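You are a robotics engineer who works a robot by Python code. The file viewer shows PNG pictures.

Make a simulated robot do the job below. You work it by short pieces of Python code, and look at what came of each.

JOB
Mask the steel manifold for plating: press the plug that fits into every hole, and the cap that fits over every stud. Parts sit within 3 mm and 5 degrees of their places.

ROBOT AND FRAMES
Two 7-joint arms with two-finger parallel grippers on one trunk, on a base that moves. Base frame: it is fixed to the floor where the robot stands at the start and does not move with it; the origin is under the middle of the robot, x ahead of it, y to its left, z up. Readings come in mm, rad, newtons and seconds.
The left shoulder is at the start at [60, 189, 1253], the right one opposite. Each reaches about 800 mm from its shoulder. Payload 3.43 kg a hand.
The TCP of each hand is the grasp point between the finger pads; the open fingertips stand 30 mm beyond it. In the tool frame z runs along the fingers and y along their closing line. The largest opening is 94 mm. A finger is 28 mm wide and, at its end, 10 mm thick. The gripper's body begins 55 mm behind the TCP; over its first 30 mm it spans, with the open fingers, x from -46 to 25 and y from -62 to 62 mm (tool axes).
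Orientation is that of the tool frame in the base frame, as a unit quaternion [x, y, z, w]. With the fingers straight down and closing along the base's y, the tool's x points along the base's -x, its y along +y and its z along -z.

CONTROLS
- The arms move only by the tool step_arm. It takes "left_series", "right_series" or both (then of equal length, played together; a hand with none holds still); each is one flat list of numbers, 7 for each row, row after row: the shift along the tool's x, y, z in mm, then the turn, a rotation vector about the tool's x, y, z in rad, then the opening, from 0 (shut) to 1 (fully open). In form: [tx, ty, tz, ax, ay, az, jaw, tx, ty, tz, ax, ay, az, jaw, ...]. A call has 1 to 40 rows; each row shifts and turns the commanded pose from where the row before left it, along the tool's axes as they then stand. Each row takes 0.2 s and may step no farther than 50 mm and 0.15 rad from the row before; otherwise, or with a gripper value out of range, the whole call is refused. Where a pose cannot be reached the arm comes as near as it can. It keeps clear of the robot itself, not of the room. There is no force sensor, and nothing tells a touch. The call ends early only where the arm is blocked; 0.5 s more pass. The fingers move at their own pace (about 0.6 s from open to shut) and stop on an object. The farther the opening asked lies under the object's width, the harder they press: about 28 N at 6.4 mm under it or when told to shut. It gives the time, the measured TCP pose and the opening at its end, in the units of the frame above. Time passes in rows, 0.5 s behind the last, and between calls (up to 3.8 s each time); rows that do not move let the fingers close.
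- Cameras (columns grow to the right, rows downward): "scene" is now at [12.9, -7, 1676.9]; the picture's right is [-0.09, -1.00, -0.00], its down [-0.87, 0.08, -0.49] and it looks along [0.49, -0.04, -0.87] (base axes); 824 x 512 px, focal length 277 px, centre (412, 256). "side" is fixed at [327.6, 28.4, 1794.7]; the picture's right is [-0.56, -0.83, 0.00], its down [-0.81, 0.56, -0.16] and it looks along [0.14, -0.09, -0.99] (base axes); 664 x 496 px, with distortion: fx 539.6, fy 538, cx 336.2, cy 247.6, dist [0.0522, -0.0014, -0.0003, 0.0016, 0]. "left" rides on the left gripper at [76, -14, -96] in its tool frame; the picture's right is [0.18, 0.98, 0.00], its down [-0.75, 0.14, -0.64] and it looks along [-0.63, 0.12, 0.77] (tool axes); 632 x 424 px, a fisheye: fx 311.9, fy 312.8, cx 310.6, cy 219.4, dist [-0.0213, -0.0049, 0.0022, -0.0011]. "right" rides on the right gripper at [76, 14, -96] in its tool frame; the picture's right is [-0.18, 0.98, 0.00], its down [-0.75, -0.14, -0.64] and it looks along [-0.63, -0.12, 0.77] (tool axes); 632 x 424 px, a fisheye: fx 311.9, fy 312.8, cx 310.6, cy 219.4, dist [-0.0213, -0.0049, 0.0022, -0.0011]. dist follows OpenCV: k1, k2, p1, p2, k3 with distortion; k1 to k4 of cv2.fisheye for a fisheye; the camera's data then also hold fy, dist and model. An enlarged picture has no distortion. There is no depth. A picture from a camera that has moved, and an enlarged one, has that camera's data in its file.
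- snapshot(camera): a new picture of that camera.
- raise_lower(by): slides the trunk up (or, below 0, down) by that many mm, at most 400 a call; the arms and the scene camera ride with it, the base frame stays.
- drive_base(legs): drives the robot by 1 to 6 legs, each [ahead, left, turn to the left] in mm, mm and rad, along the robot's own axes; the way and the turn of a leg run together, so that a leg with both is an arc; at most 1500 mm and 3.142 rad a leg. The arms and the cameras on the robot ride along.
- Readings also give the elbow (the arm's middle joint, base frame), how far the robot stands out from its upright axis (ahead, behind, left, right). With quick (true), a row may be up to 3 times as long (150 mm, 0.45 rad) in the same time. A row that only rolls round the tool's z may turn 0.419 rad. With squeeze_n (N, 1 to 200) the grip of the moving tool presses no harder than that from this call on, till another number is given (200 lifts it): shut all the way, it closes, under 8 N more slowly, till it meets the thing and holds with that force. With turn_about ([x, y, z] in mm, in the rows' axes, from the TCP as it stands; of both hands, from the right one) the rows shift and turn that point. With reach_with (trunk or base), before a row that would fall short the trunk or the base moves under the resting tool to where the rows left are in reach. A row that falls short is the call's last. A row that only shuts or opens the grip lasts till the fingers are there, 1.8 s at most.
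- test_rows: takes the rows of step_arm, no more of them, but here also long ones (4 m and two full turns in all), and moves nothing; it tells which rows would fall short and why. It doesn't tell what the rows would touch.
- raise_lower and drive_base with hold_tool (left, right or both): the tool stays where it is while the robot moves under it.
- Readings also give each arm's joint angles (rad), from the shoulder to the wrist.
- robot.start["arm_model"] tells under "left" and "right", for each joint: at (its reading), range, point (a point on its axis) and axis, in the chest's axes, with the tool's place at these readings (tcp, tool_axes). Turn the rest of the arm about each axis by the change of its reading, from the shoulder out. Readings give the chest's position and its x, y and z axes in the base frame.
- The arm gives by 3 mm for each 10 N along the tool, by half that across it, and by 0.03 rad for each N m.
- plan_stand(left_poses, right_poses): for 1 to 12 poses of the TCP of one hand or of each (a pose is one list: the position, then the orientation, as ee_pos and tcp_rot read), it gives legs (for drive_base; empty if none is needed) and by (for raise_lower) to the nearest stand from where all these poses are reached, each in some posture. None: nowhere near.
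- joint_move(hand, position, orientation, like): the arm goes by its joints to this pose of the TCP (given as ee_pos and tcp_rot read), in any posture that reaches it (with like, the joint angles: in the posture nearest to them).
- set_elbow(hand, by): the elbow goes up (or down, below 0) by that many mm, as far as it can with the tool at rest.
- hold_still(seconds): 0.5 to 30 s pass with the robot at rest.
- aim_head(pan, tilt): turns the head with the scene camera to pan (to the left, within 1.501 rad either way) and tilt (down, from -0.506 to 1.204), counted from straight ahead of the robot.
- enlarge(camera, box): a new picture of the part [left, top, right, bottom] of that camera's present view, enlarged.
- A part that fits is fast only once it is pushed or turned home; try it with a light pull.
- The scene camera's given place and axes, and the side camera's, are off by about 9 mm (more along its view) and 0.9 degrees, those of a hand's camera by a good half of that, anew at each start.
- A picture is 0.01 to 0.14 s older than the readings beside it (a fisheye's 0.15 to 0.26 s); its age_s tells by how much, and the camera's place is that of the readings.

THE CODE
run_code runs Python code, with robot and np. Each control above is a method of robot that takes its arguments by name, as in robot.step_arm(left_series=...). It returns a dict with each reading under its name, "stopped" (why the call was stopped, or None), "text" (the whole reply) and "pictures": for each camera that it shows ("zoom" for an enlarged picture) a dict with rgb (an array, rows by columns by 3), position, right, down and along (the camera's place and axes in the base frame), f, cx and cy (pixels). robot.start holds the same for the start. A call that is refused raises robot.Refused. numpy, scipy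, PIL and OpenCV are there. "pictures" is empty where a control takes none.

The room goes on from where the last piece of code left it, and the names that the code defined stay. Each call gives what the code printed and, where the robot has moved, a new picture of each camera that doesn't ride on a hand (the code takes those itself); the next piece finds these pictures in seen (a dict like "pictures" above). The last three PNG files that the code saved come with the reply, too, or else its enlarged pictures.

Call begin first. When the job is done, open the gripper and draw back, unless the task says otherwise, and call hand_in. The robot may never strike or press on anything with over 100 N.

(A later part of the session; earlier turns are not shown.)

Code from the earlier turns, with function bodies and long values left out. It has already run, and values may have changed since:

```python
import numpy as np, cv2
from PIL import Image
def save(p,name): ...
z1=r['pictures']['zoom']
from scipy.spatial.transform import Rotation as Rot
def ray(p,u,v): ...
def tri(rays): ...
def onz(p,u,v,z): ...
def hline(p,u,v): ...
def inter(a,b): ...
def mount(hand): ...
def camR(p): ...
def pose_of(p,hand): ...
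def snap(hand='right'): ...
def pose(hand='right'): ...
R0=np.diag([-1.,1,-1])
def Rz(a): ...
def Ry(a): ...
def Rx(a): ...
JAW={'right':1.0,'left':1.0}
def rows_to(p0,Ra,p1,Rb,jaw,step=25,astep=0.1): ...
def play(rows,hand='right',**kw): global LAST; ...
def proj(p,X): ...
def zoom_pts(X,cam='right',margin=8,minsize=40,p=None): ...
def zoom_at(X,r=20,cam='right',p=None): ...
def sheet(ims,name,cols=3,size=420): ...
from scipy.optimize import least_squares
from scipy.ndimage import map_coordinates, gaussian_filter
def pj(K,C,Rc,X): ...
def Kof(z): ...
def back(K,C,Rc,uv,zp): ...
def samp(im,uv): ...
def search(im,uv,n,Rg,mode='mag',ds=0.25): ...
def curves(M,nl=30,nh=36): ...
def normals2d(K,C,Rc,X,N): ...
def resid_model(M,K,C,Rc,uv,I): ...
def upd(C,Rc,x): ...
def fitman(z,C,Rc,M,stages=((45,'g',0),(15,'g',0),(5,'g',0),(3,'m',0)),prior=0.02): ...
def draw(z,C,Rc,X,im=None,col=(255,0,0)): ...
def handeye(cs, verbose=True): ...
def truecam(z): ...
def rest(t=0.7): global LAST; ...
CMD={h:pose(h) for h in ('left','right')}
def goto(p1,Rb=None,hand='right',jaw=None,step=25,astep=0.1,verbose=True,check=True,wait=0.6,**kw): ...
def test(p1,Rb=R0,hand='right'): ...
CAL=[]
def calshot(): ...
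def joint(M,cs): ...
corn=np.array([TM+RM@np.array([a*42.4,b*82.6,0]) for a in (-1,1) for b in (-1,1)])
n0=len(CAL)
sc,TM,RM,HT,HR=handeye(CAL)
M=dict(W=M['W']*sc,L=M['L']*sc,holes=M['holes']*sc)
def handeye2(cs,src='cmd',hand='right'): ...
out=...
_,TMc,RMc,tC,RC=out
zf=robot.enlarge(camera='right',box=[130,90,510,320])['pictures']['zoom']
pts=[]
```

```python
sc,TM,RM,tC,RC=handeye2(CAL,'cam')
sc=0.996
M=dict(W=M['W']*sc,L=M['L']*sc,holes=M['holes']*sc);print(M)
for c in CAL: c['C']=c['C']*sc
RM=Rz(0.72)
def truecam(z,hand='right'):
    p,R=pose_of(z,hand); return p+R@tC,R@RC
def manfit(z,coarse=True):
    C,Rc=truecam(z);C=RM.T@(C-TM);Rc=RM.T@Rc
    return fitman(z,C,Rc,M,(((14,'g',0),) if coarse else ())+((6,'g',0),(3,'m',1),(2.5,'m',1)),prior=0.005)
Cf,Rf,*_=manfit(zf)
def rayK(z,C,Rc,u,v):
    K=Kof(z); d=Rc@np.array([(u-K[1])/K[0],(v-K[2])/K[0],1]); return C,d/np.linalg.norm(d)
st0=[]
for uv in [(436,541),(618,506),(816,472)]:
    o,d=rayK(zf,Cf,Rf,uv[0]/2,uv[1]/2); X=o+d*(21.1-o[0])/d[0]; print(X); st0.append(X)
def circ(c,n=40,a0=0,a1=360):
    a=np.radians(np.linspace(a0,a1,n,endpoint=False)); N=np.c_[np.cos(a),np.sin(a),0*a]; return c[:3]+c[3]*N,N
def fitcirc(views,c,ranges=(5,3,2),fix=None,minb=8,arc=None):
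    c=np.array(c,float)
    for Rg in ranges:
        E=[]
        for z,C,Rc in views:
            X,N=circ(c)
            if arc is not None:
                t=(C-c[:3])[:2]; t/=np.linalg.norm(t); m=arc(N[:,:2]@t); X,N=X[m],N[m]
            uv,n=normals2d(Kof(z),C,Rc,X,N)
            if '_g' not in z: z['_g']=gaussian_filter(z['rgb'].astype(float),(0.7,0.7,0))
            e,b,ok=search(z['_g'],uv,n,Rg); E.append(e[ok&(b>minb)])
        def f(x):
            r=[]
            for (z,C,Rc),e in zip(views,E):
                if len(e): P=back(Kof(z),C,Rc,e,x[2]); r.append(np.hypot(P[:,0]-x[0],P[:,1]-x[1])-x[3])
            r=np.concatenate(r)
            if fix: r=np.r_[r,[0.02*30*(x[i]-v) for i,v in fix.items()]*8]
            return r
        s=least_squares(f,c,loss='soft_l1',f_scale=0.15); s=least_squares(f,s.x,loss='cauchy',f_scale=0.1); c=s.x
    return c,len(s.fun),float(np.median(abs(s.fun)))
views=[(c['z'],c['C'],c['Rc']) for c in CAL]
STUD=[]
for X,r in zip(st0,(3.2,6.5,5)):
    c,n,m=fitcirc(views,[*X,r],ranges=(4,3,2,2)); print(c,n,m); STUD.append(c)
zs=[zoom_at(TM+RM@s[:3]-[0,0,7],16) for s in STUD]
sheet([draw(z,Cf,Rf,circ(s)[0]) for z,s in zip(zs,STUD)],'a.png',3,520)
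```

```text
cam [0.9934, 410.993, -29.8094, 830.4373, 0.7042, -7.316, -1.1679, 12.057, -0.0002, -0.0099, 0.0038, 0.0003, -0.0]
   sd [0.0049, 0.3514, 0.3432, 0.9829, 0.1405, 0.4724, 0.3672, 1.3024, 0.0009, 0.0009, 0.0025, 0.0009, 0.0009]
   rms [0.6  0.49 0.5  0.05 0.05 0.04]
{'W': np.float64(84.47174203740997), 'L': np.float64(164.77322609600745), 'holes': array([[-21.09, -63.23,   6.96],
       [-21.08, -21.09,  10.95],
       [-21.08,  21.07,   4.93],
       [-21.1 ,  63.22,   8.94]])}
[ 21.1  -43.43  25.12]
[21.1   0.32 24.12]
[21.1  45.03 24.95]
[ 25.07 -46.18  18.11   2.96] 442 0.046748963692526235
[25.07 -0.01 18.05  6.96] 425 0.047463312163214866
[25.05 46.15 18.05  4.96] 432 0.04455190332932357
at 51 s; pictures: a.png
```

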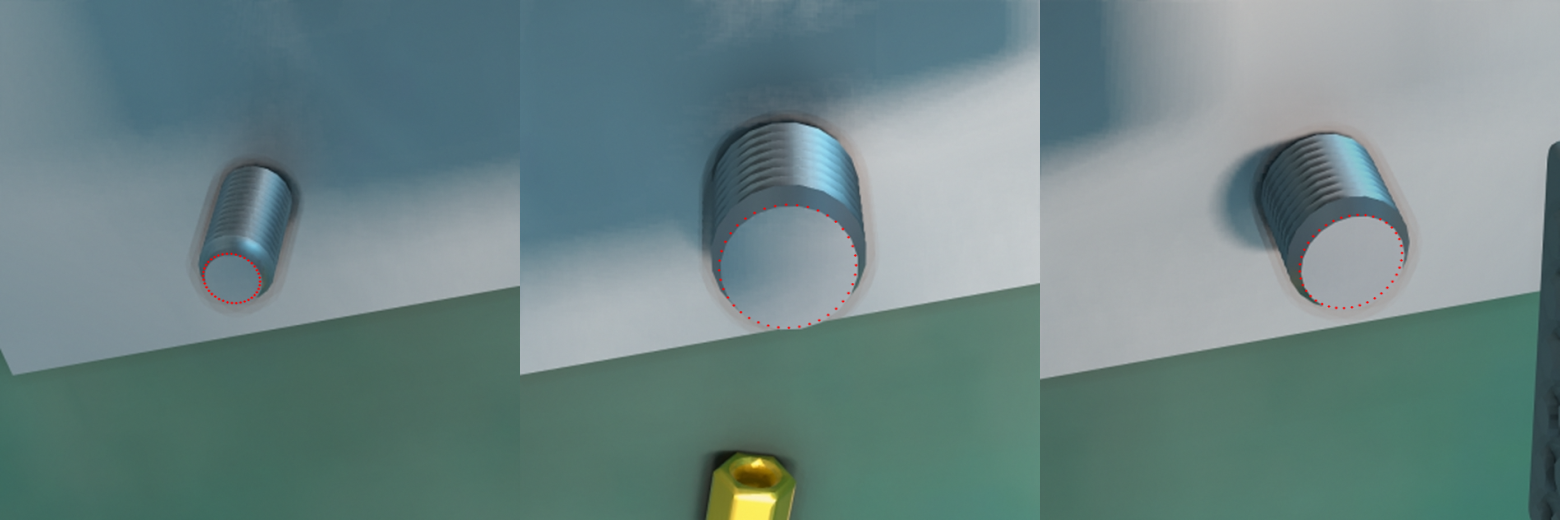

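```python
sc=0.9964
M=dict(W=M['W']*sc,L=M['L']*sc,holes=M['holes']*sc)
for c in CAL: c['C']=c['C']*sc
STUD=[s*sc for s in STUD]
d=np.array([ (c['C']@RM.T) - truecam(c['z'])[0] for c in CAL]); TM=-d.mean(0); print(TM,d.std(0))
def wcam(p=None):
    # camera pose in the world, from the manifold in the picture
    zm=zoom_pts(corn,margin=12,p=p); C,Rc,e,Ii,r=manfit(zm)
    return TM+RM@C,RM@Rc,len(r),float(np.median(abs(r)))
corn=np.array([TM+RM@np.array([a*42,b*82,0]) for a in (-1,1) for b in (-1,1)])
C,Rc=TM+RM@Cf,RM@Rf
# manifold height from its lower corner
o,dv=rayK(zf,Cf,Rf,929/2,64/2); print('lower corner',o+dv*(-42-o[0])/dv[0])
guess={}
for n,uv in dict(white=(526,910),red=(640,899),blue=(760,884),yellow=(882,869)).items():
    o,dv=rayK(zf,C,Rc,uv[0]/2,uv[1]/2); guess[n]=o+dv*(850-o[2])/dv[2]; print(n,guess[n])
def aim(X,p):
    # point as the nominal camera data would see it
    C,Rc=truecam(p); return (np.atleast_2d(X)-C)@Rc@camR(p).T+p['position']
def zoomw(X,r=20,p=None):
    p=snap() if p is None else p
    return zoom_at(aim(X,p)[0],r,'right',p)
PV=[]
for pos in [(410,-30,940),(455,-30,1030),(440,-90,980),(440,40,980)]:
    goto(pos,R0); p=snap(); C,Rc,n,m=wcam(p); print(C-truecam(p)[0],n,m)
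    PV.append(dict(C=C,Rc=Rc,z={k:zoomw(g-[0,0,10],26,p) for k,g in guess.items()}))
sheet([v['z'][k]['rgb'] for v in PV for k in guess],'a.png',4,316)
```

```text
[410.93 -29.85 830.68] [0.63 0.48 0.49]
lower corner [-42.    81.65 -29.27]
white [590.83 -89.9  850.  ]
red [591.69 -47.75 850.  ]
blue [590.52  -4.67 850.  ]
yellow [589.53  37.36 850.  ]
right cmd [410. -30. 940.] cam-cmd [-1.46 -1.08  2.09] [-0.33 -0.08  0.05] read-cmd [ 0.8 -2.   1.9] w 94.1
[ 0.4  -0.43 -0.55] 246 0.013926963876693677
right cmd [ 455.  -30. 1030.] cam-cmd [-0.86 -0.94  2.  ] [-0.24 -0.03 -0.03] read-cmd [ 0.  -0.1  3.3] w 94.1
[-0.65  0.45  0.01] 264 0.02014942044841561
right cmd [440. -90. 980.] cam-cmd [-1.92 -1.42  1.81] [-0.24 -0.04  0.07] read-cmd [ 0.4 -1.1  2. ] w 94.1
[ 0.14 -0.17 -0.36] 264 0.02184817470812206
right cmd [440.  40. 980.] cam-cmd [-2.11 -1.51  1.77] [-0.35 -0.06 -0.02] read-cmd [ 0.6 -3.1  2.8] w 94.1
[ 1.15 -0.12  0.15] 264 0.019828792828654684
at 59 s; pictures: scene, side, a.png
```

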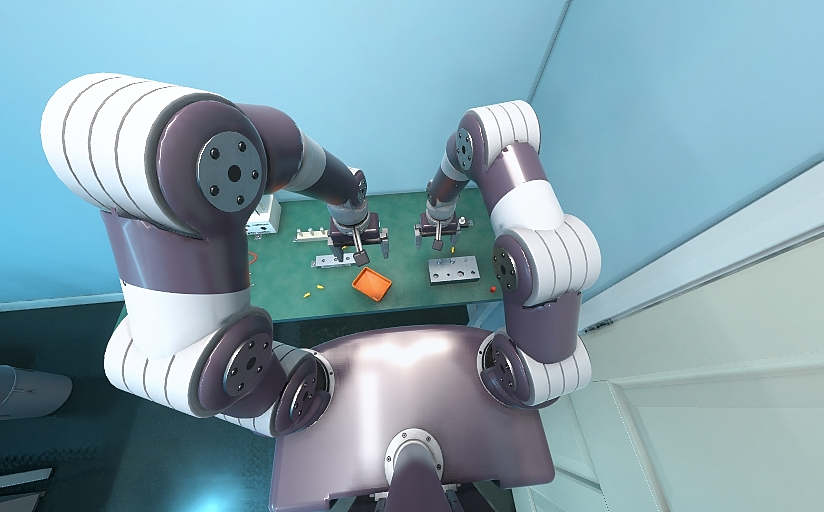

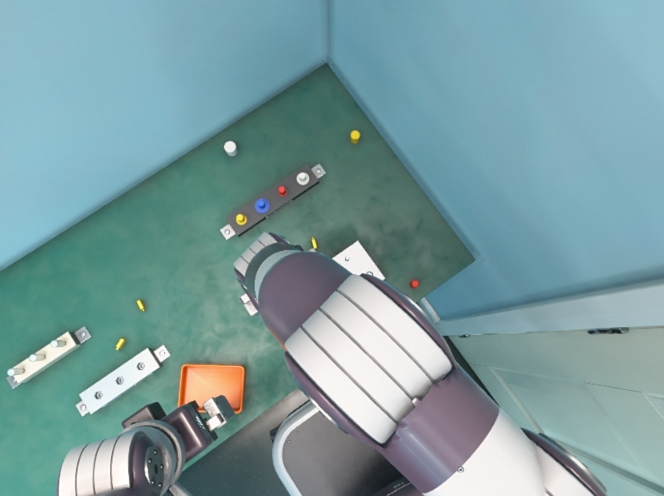

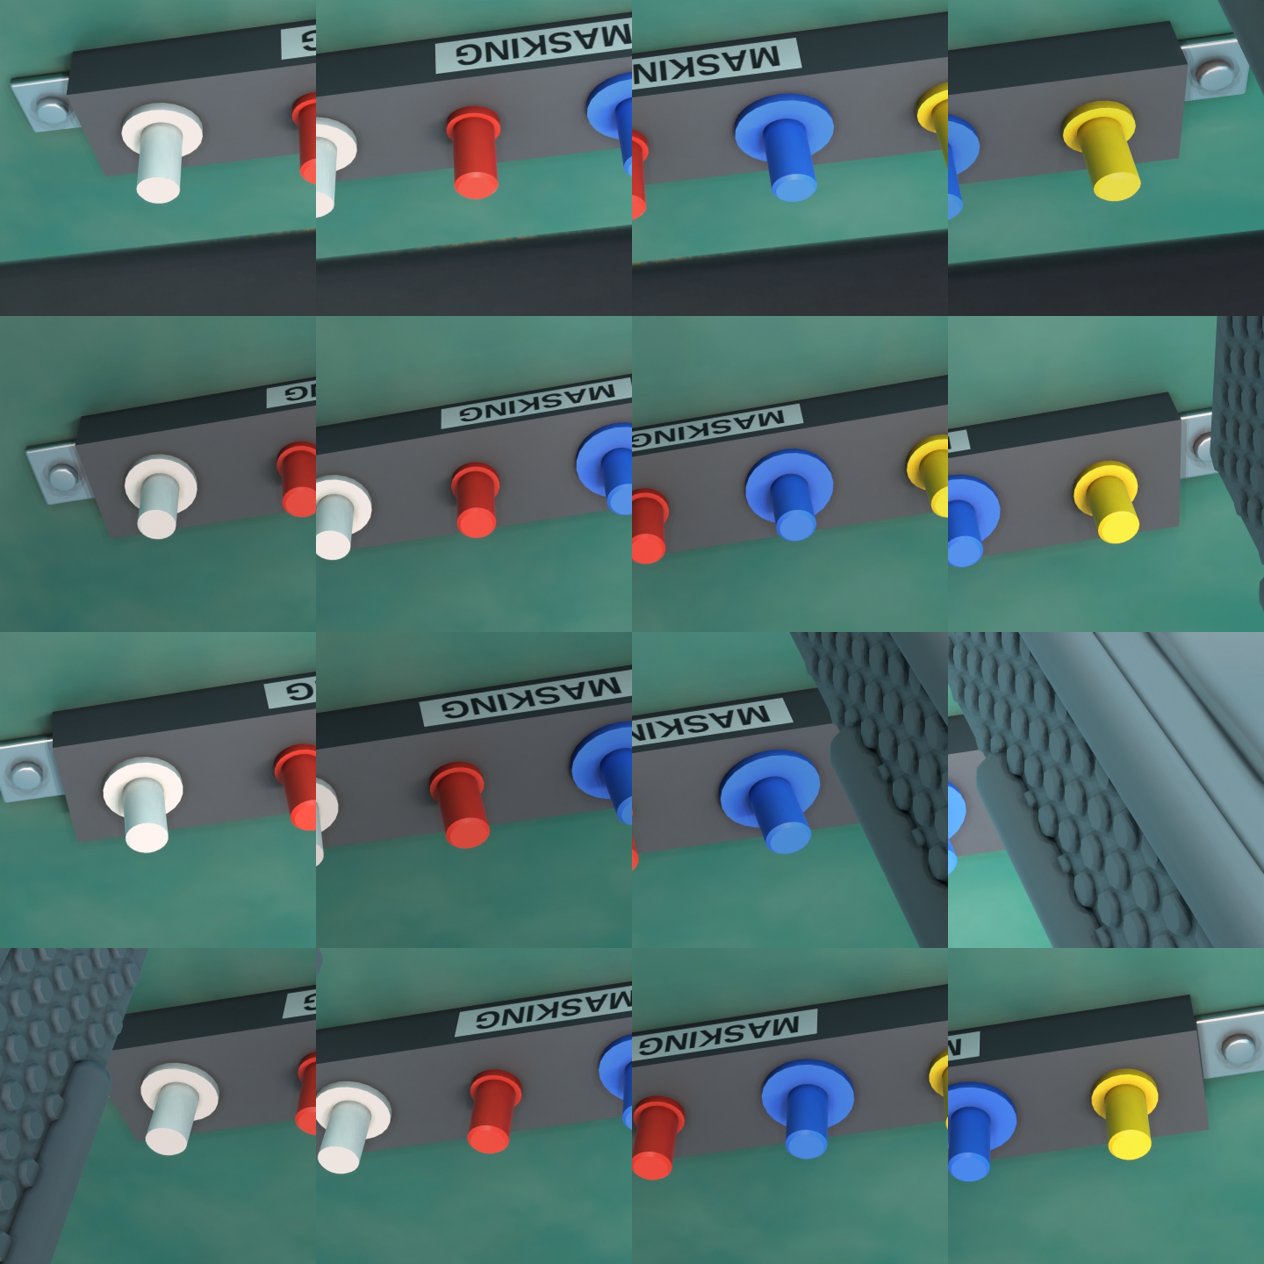

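```python
clk=dict(white=[(158,190),(157,208),(147,206),(166,192)],red=[(160,185),(160,207),(151,201),(172,191)],blue=[(162,187),(164,210),(157,205),(174,196)],yellow=[(169,186),(171,211),None,(182,196)])
PL={};ims=[]
for k,fr in dict(white=11,red=7,blue=13,yellow=9).items():
    vs=[(v['z'][k],v['C'],v['Rc']) for v,c in zip(PV,clk[k]) if c]
    X,res=tri([rayK(*v,2*c[0],2*c[1]) for v,c in zip(vs,[c for c in clk[k] if c])])
    top,n,m=fitcirc(vs,[*X,5.5],ranges=(8,5,3,3),arc=lambda c:c<0.1)
    print(k,X,res,'top',top,n,round(m,3))
    PL[k]=dict(top=top,vs=vs)
    im=vs[0][0]['rgb'].copy()
    draw(*vs[0],circ(top)[0],im,(0,0,0))
    for dz,col in ((-20,(255,0,255)),(-22,(0,255,255))):
        draw(*vs[0],circ(np.r_[top[:2],top[2]+dz,fr])[0],im,col)
    ims.append(im[130:480,150:500])
sheet([cv2.resize(i,None,fx=2,fy=2,interpolation=cv2.INTER_CUBIC) for i in ims],'a.png',2,700)
```

```text
white [611.8  -96.14 836.05] [0.14, 0.08, 0.3, 0.46] top [612.   -96.27 836.08   5.97] 85 0.066
red [611.73 -50.34 835.73] [0.09, 0.09, 0.08, 0.19] top [611.37 -50.23 836.18   5.95] 85 0.046
blue [610.7   -4.17 836.1 ] [0.1, 0.27, 0.21, 0.11] top [610.74  -4.21 836.18   5.97] 85 0.042
yellow [610.23  41.94 835.92] [0.07, 0.08, 0.09] top [610.16  41.82 836.18   5.98] 65 0.034
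at 59 s; pictures: a.png
```

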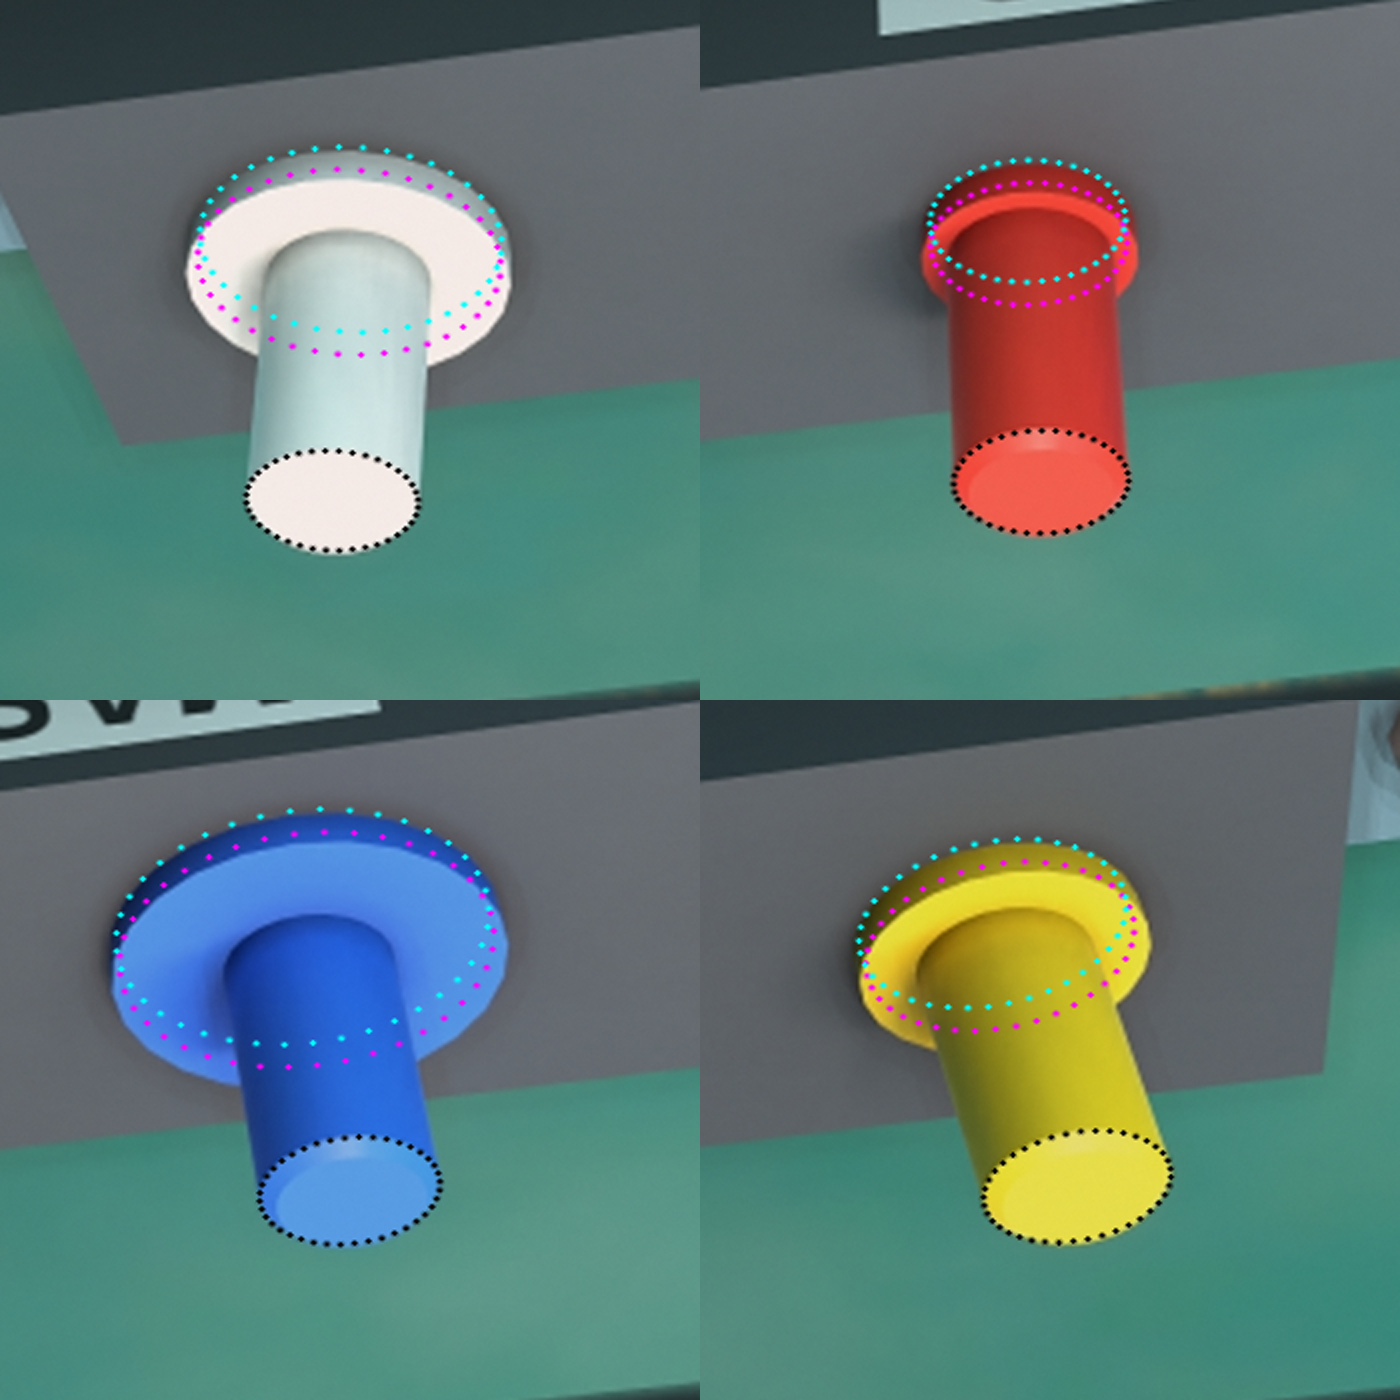

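```python
for k,fr in dict(white=11.7,red=7.7,blue=13.7,yellow=9.7).items():
    t=PL[k]['top']; fl,n,m=fitcirc(PL[k]['vs'],[t[0],t[1],817.6,fr],ranges=(4,3,3),arc=lambda c:c>(-0.2 if k=='red' else -0.5)); PL[k]['fl']=fl; print(k,fl,n,round(m,3))
S=robot.start['pictures']
capg=dict(white=onz(z1,146,76,826),yellow=onz(z1,404,51,826),red=onz(z1,528,359,826))
off=PL['white']['top'][:3]-onz(z1,296,136,837); print(off)
capg={k:v+off*[1,1,0] for k,v in capg.items()};print(capg)
CV=[]
for pos in [(520,40,1030),(520,-90,1020),(400,-100,1000),(370,-60,960)]:
    goto(pos,R0); p=snap(); 
    C,Rc=truecam(p)
    if pos[0]<480:
        C2,Rc2,n,m=wcam(p); print(C2-C,n,m); C,Rc=C2,Rc2
    zs={}
    for k,g in capg.items():
        try: zs[k]=zoomw(g-[0,0,10],26,p)
        except Exception as e: zs[k]=None
    CV.append(dict(C=C,Rc=Rc,z=zs))
sheet([(v['z'][k]['rgb'] if v['z'][k] else np.zeros((10,10,3),np.uint8)) for k in capg for v in CV],'a.png',4,316)
```

```text
white [612.16 -96.31 817.34  11.68] 106 0.047
red [611.54 -50.25 817.41   7.69] 91 0.038
blue [610.91  -4.2  817.46  13.66] 106 0.036
yellow [610.31  41.84 817.46   9.68] 79 0.027
[ 7.27 -9.96 -0.92]
{'white': array([738.68, -16.75, 826.  ]), 'yellow': array([ 626.39, -223.18,  826.  ]), 'red': array([ 334.74, -152.3 ,  826.  ])}
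right cmd [ 520.   40. 1030.] cam-cmd [-1.34 -1.27  2.59] [-0.31 -0.08  0.11] read-cmd [-0.3  0.   4.1] w 94.1
right cmd [ 520.  -90. 1020.] cam-cmd [-0.97 -0.65  3.09] [-0.29 -0.01  0.03] read-cmd [ 1.8 -0.2  2.7] w 94.1
right cmd [ 400. -100. 1000.] cam-cmd [-1.33 -0.42  2.42] [-0.25 -0.04  0.  ] read-cmd [-1.3 -0.1  2.6] w 94.1
[-0.04 -0.3  -0.21] 259 0.015685672316198662
right cmd [370. -60. 960.] cam-cmd [-0.51 -0.75  1.34] [-0.3  -0.05  0.03] read-cmd [-0.8 -1.3  2.4] w 94.1
[-0.79 -1.17  0.18] 238 0.017853768172379603
at 67 s; pictures: scene, side, a.png
```

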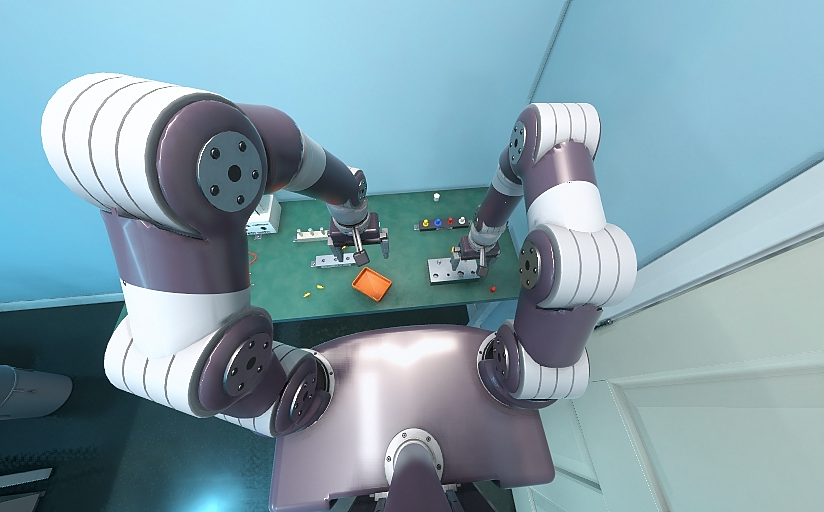

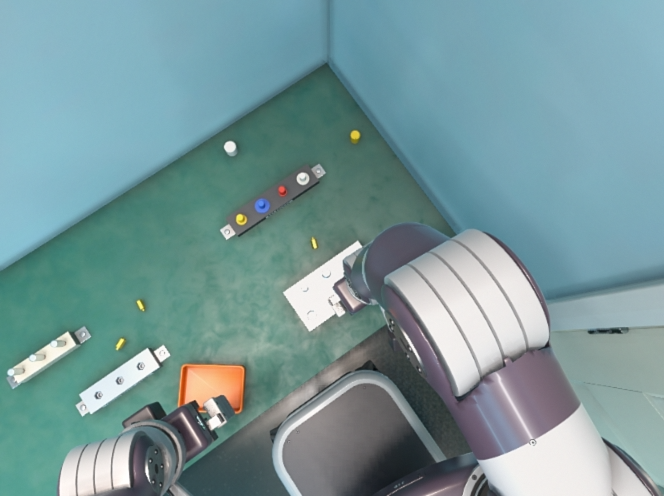

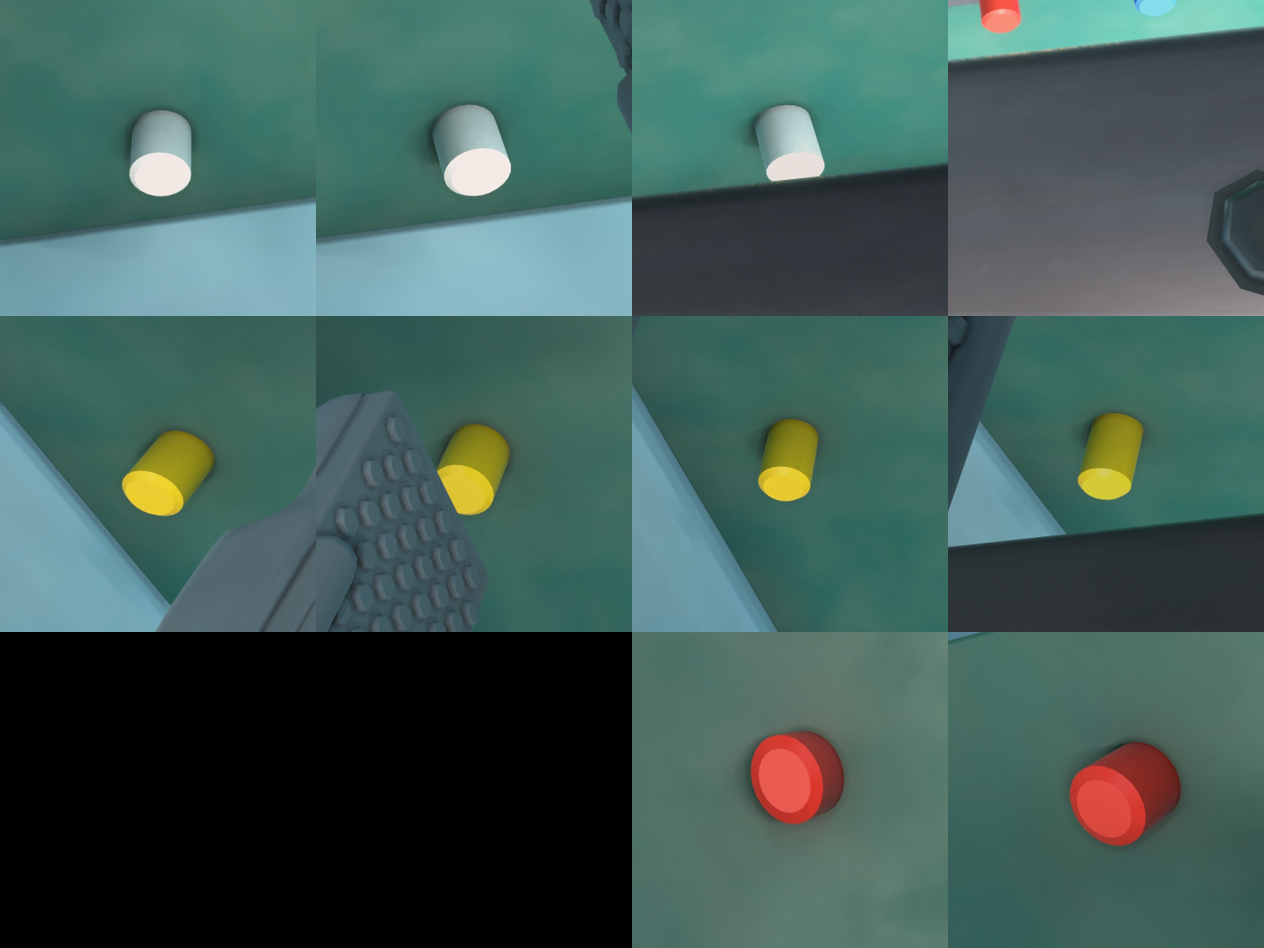

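```python
clk=dict(white=[(160,174),(161,172),(163,167),None],yellow=[(153,177),None,(152,167),(157,167)],red=[None,None,(155,147),(160,173)])
CP={};ims=[]
for k,r0 in dict(white=11,yellow=9,red=7.5).items():
    vs=[(v['z'][k],v['C'],v['Rc']) for v,c in zip(CV,clk[k]) if c]
    X,res=tri([rayK(*v,2*c[0],2*c[1]) for v,c in zip(vs,[c for c in clk[k] if c])])
    top,n,m=fitcirc(vs,[*X,r0],ranges=(8,5,3,3),arc=(lambda c:c>-0.3))
    bot,n2,m2=fitcirc(vs,[top[0],top[1],801,top[3]],ranges=(8,5,3),arc=lambda c:c>0.25,fix={0:top[0],1:top[1],3:top[3]},minb=5)
    print(k,X,res,'top',top,n,round(m,3),'bot',bot,n2,round(m2,3))
    CP[k]=dict(top=top,bot=bot,vs=vs)
    im=vs[0][0]['rgb'].copy(); draw(*vs[0],circ(top)[0],im,(0,0,0)); draw(*vs[0],circ(bot)[0],im,(255,0,255)); ims.append(im[130:480,150:500])
sheet([cv2.resize(i,None,fx=2,fy=2,interpolation=cv2.INTER_CUBIC) for i in ims],'a.png',3,500)
v=CV[0]
print(back(Kof(v['z']['white']),v['C'],v['Rc'],np.array([[0,243*2],[630,203*2]]),801))
print(back(Kof(v['z']['yellow']),v['C'],v['Rc'],np.array([[0,(403-316)*2],[340,(605-316)*2]]),801))
```

```text
white [740.72 -16.91 820.23] [0.21, 0.05, 0.17] top [740.35 -16.94 821.1   10.98] 70 0.065 bot [740.35 -16.89 799.16  10.9 ] 62 0.044
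yellow [ 627.94 -226.2   819.69] [0.26, 0.17, 0.28] top [ 628.09 -226.36  819.6     9.03] 72 0.098 bot [ 628.12 -226.32  799.13    9.06] 44 0.027
red [ 332.24 -153.2   820.24] [0.04, 0.04] top [ 332.41 -153.22  820.6     6.98] 48 0.027 bot [ 332.44 -153.21  798.72    6.99] 58 0.017
[[786.51 -92.65 801.  ]
 [786.46  34.26 801.  ]]
[[ 597.69 -269.75  801.  ]
 [ 686.61 -267.9   801.  ]]
at 67 s; pictures: a.png
```

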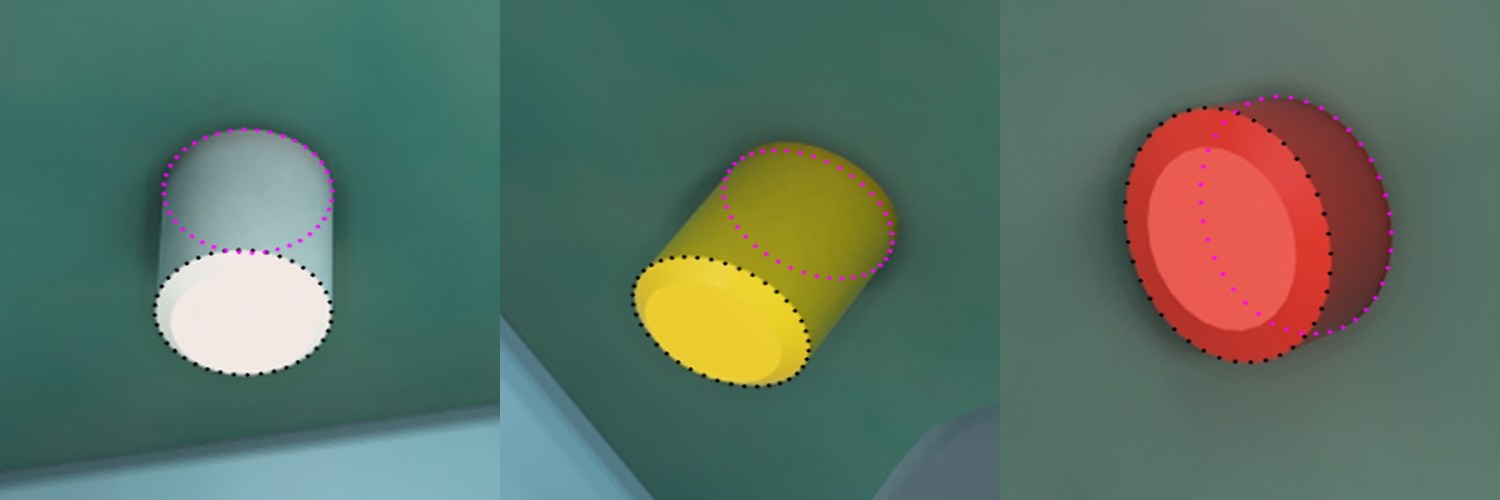

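```python
goto((370,-30,980),R0)
st=robot.drive_base(legs=[[80,0,0]]); print(st['text']); rest(0.8)
def tool_from_cam(C,Rc):
    R=Rc@RC.T; return C-R@tC,R
p=snap(); C,Rc,n,m=wcam(p); pv,Rv=tool_from_cam(C,Rc); pr,Rr=pose_of(p,'right')
print(pv,pr,n,m,np.degrees(Rot.from_matrix(Rv@R0.T).as_rotvec()),np.degrees(Rot.from_matrix(Rr@R0.T).as_rotvec()))
CMD['right']=(pv,Rv); CMD['left']=pose('left')
for t in [(612,-96,850),(610,42,850),(390,-93,864),(389,33,864),(332,-153,834)]:
    print(t,test(t))
print(test((628,-226,834),Rz(-90)@R0))
```

```text
right cmd [370. -30. 980.] cam-cmd [-2.89 -1.13  0.52] [-0.27 -0.11  0.09] read-cmd [-1.1 -2.8  1.7] w 94.1
time_s: 69.8
left_ee_pos: [417.9, 234.1, 1125.4]
left_tcp_rot: [-0.002, 1.0, 0.0, -0.001]
left_gripper_width: 94.0
left_joint angles: [-0.372, 0.126, 0.351, 2.093, 0.0, 0.571, 0.372]
left_elbow: [254.8, 300.2, 1537.3]
right_ee_pos: [446.4, -31.8, 982.8]
right_tcp_rot: [0.0, 1.0, -0.003, 0.001]
right_gripper_width: 94.1
right_joint angles: [-0.014, 0.452, 0.604, 1.911, -0.033, 0.171, 0.051]
right_elbow: [365.0, -31.7, 1448.2]
trunk travel left (down, up): [-830.0, 160.0]
robot x, y, heading: [78.2, 149.2, 0.002]
stands out: [414.0, 244.0, 273.0, 265.0]
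chest position: [79.6, 153.4, 1257.5]
chest axes: [[1.0, 0.0038, -0.0012], [-0.0038, 1.0, 0.0003], [0.0012, -0.0003, 1.0]]
head pan, tilt: [-0.091, 1.061]
[446.09 -31.72 981.48] [446.04 -32.07 981.61] 264 0.016329116835859026 [-0.31 -0.13  0.03] [-0.31 -0.03 -0.03]
(612, -96, 850) every row is in reach
(610, 42, 850) every row is in reach
(390, -93, 864) every row is in reach
(389, 33, 864) every row is in reach
(332, -153, 834) every row is in reach
every row is in reach
at 71 s; pictures: scene, side, 267_zoom.png
```

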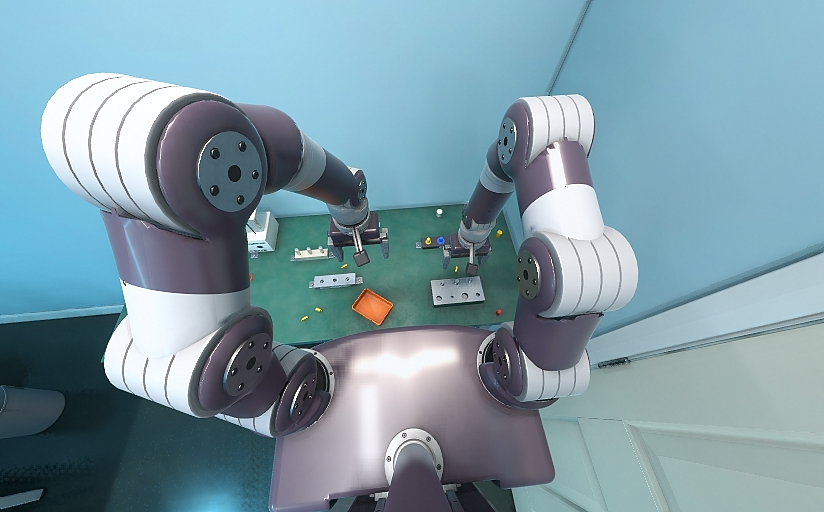

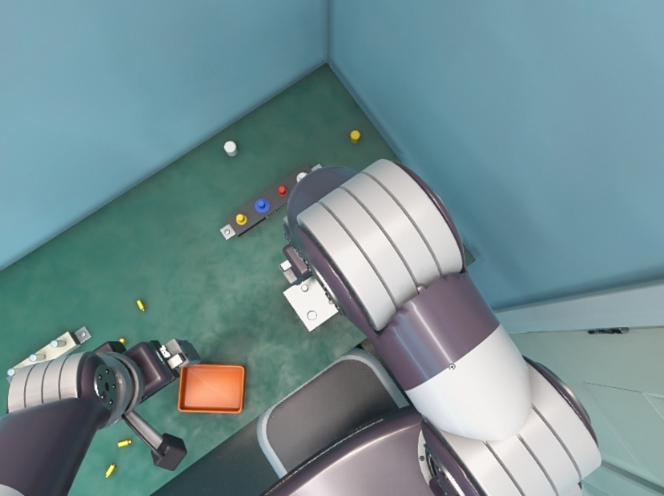

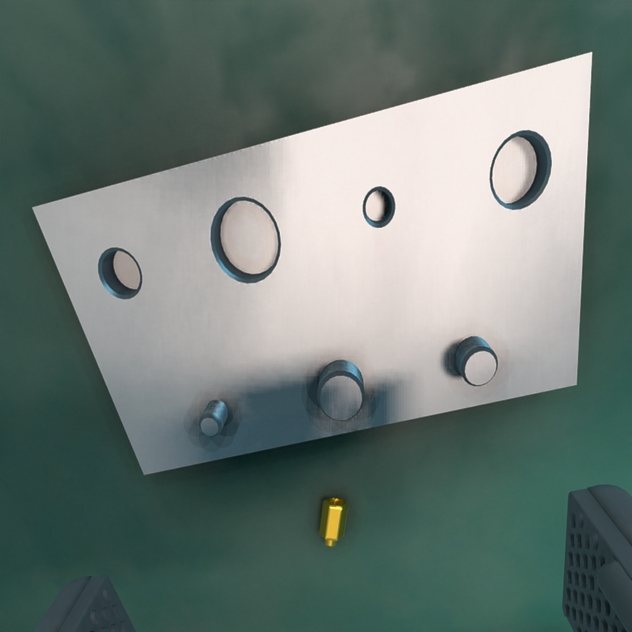

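```python
Rw=Rz(0.0)@R0
t=PL['yellow']['top']
goto((t[0],t[1],900),R0,jaw=30/94)
def plugfit(z,C,Rc,k,x0,ranges=(12,6,3,3),zfix=None):
    # upright plug, x0 = centre of the flange's top
    fr=PL[k]['fl'][3]; x=np.array(x0[:3],float); K=Kof(z)
    if '_g' not in z: z['_g']=gaussian_filter(z['rgb'].astype(float),(0.7,0.7,0))
    for Rg in ranges:
        E=[]
        for dz,r,lo in ((18.75,5.97,-2),(0,fr,0.0)):
            X,N=circ(np.r_[x+[0,0,dz],r],60); t=(C-x)[:2];t/=np.linalg.norm(t); m=N[:,:2]@t>lo
            uv,n=normals2d(K,C,Rc,X[m],N[m]); e,b,ok=search(z['_g'],uv,n,Rg); E.append((e[ok&(b>8)],dz,r))
        def f(x):
            r=np.concatenate([np.hypot(*(back(K,C,Rc,e,x[2]+dz)[:,:2]-x[:2]).T)-rr for e,dz,rr in E])
            return np.r_[r,[0.2*(x[2]-zfix)]*10] if zfix is not None else r
        s=least_squares(f,x,loss='soft_l1',f_scale=0.15); s=least_squares(f,s.x,loss='cauchy',f_scale=0.08); x=s.x
    return x,len(s.fun),round(float(np.median(abs(s.fun))),3)
def drawplug(z,C,Rc,k,x):
    im=draw(z,C,Rc,circ(np.r_[x+[0,0,18.75],5.97])[0],None,(0,0,0)); return draw(z,C,Rc,circ(np.r_[x,PL[k]['fl'][3]])[0],im,(255,0,255))
def lookplug(k,show='a.png'):
    p=snap(); C,Rc=truecam(p); g=PL[k]['fl'][:3]; z=zoomw(g+[0,0,10],20,p)
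    x,n,m=plugfit(z,C,Rc,k,g,ranges=(20,10,5,3),zfix=g[2]); x,n,m=plugfit(z,C,Rc,k,x,ranges=(3,3))
    pt,Rt=pose_of(p,'right'); print(k,'world',x,n,m,'rel to TCP (world axes)',x-pt,'cam-cmd',pt-CMD['right'][0])
    if show: Image.fromarray(drawplug(z,C,Rc,k,x)).save(show)
    return x-pt
rel=lookplug('yellow'); save(snap(),'b.png')
```

```text
right cmd [610.16  41.82 900.  ] cam-cmd [ 1.34  0.64 -0.65] [ 0.03  0.04 -0.15] read-cmd [ 2.14  0.38 -0.3 ] w 30.4
yellow world [610.24  41.69 816.78] 90 0.032 rel to TCP (world axes) [ -1.26  -0.76 -82.56] cam-cmd [ 1.34  0.64 -0.65]
at 74 s; pictures: scene, side, a.png, b.png
```

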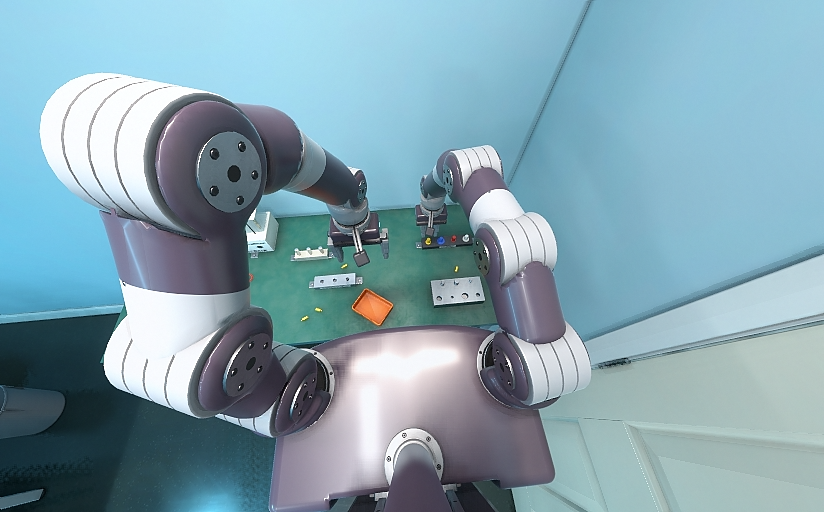

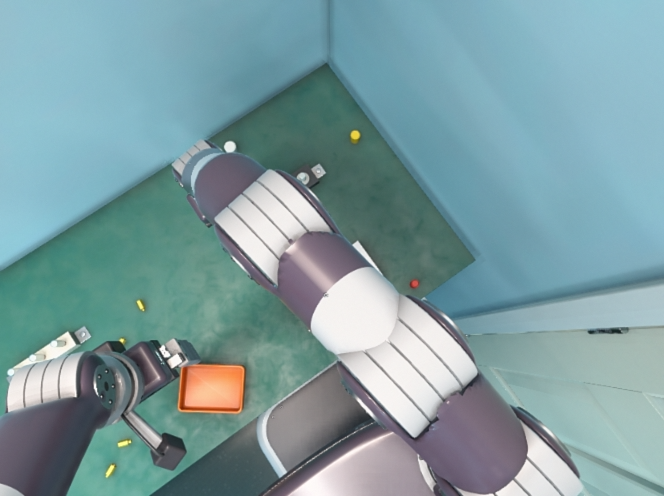

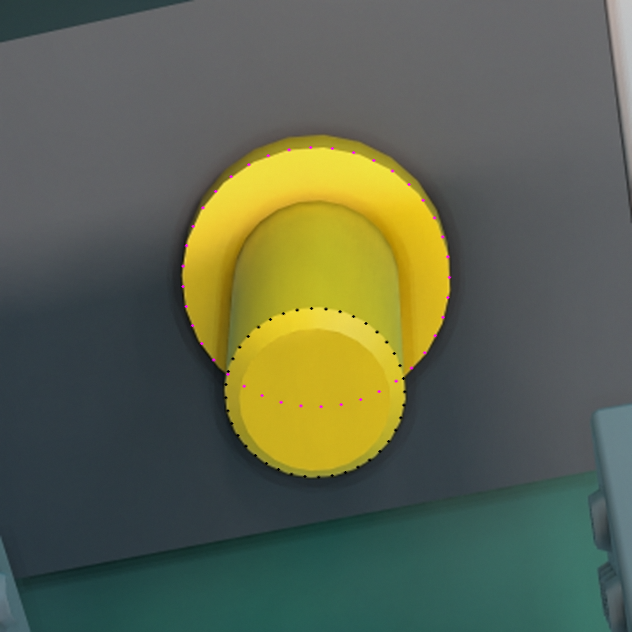

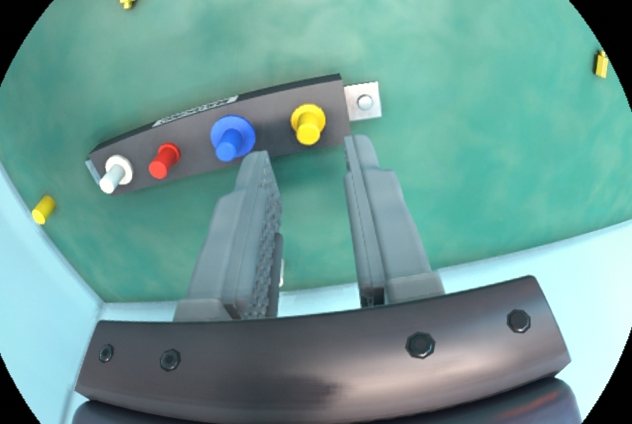

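```python
def shift(d,hand='right',**kw):
    return goto(CMD[hand][0]+np.array(d,float),None,hand,**kw)
shift(rel-[0,0,-55],step=15); rel=lookplug('yellow')
shift(rel-[0,0,-34],step=8); rel=lookplug('yellow')
save(zoomw(PL['yellow']['fl'][:3]+[0,0,10],35),'b.png')
```

```text
right cmd [608.9   41.05 872.44] cam-cmd [ 0.88  0.   -1.42] [ 0.05  0.06 -0.09] read-cmd [ 2.    0.45 -1.64] w 30.4
yellow world [610.13  41.29 816.29] 86 0.033 rel to TCP (world axes) [  0.35   0.23 -54.72] cam-cmd [ 0.88  0.   -1.42]
right cmd [609.25  41.29 851.71] cam-cmd [-0.73 -1.06 -0.64] [ 0.12  0.15 -0.13] read-cmd [ 2.65 -0.29  0.39] w 30.4
yellow world [608.89  40.97 816.77] 88 0.028 rel to TCP (world axes) [  0.37   0.74 -34.31] cam-cmd [-0.73 -1.06 -0.64]
at 77 s; pictures: scene, side, a.png, b.png
```

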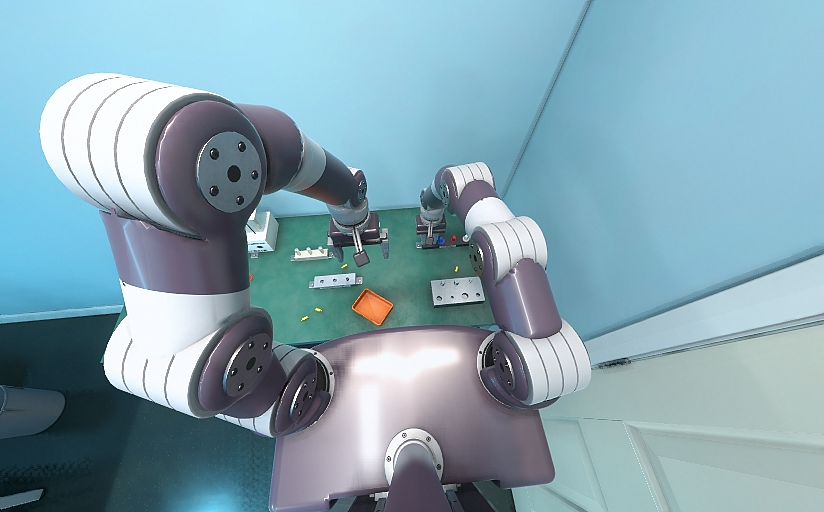

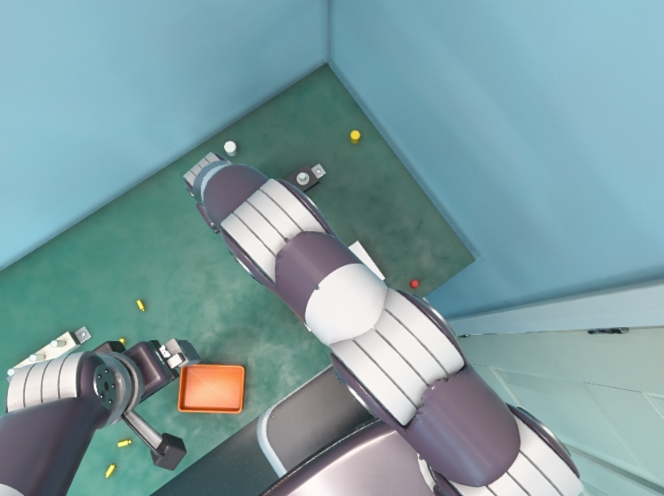

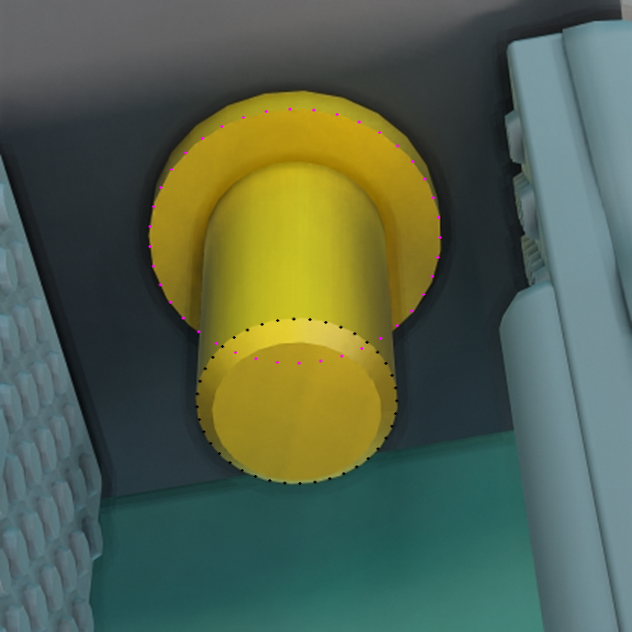

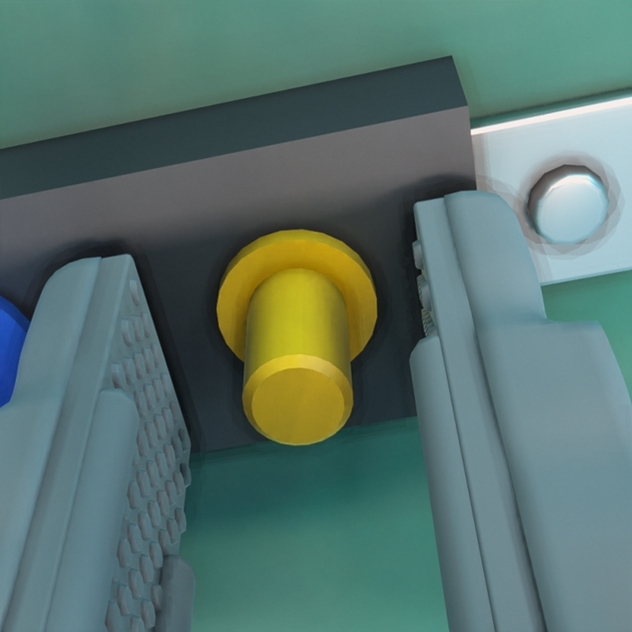

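```python
zq=zoomw(PL['yellow']['fl'][:3]+[0,0,10],35)
print('finger corners in tool frame',back(Kof(zq),tC,RC,np.array([[132,255],[415,203],[190,452.]]),30))
shift([rel[0],rel[1]*0.7,0]); rel=lookplug('yellow')
def grip(j,hand='right',n=1,wait=0.6,**kw):
    JAW[hand]=j; r=play([[0,0,0,0,0,0,j]]*n,hand,**kw); r=rest(wait); print('width',r[hand+'_gripper_width']); return r
grip(16/94); grip(0,n=2,squeeze_n=200)
rel=lookplug('yellow'); save(zoomw(PL['yellow']['fl'][:3]+[0,0,10],35),'b.png')
```

```text
finger corners in tool frame [[ 12.8  -15.72  30.  ]
 [ 13.02  16.32  30.  ]
 [-15.66 -16.2   30.  ]]
right cmd [609.62  41.8  851.71] cam-cmd [ 0.86  1.17 -0.4 ] [ 0.08  0.05 -0.12] read-cmd [ 2.58 -0.2  -0.01] w 30.4
yellow world [609.94  42.73 816.9 ] 88 0.036 rel to TCP (world axes) [ -0.54  -0.24 -34.41] cam-cmd [ 0.86  1.17 -0.4 ]
width 16.5
width 10.7
yellow world [610.23  43.09 816.78] 45 0.039 rel to TCP (world axes) [ -0.25   0.02 -34.57] cam-cmd [ 0.86  1.26 -0.36]
at 81 s; pictures: scene, side, a.png, b.png
```

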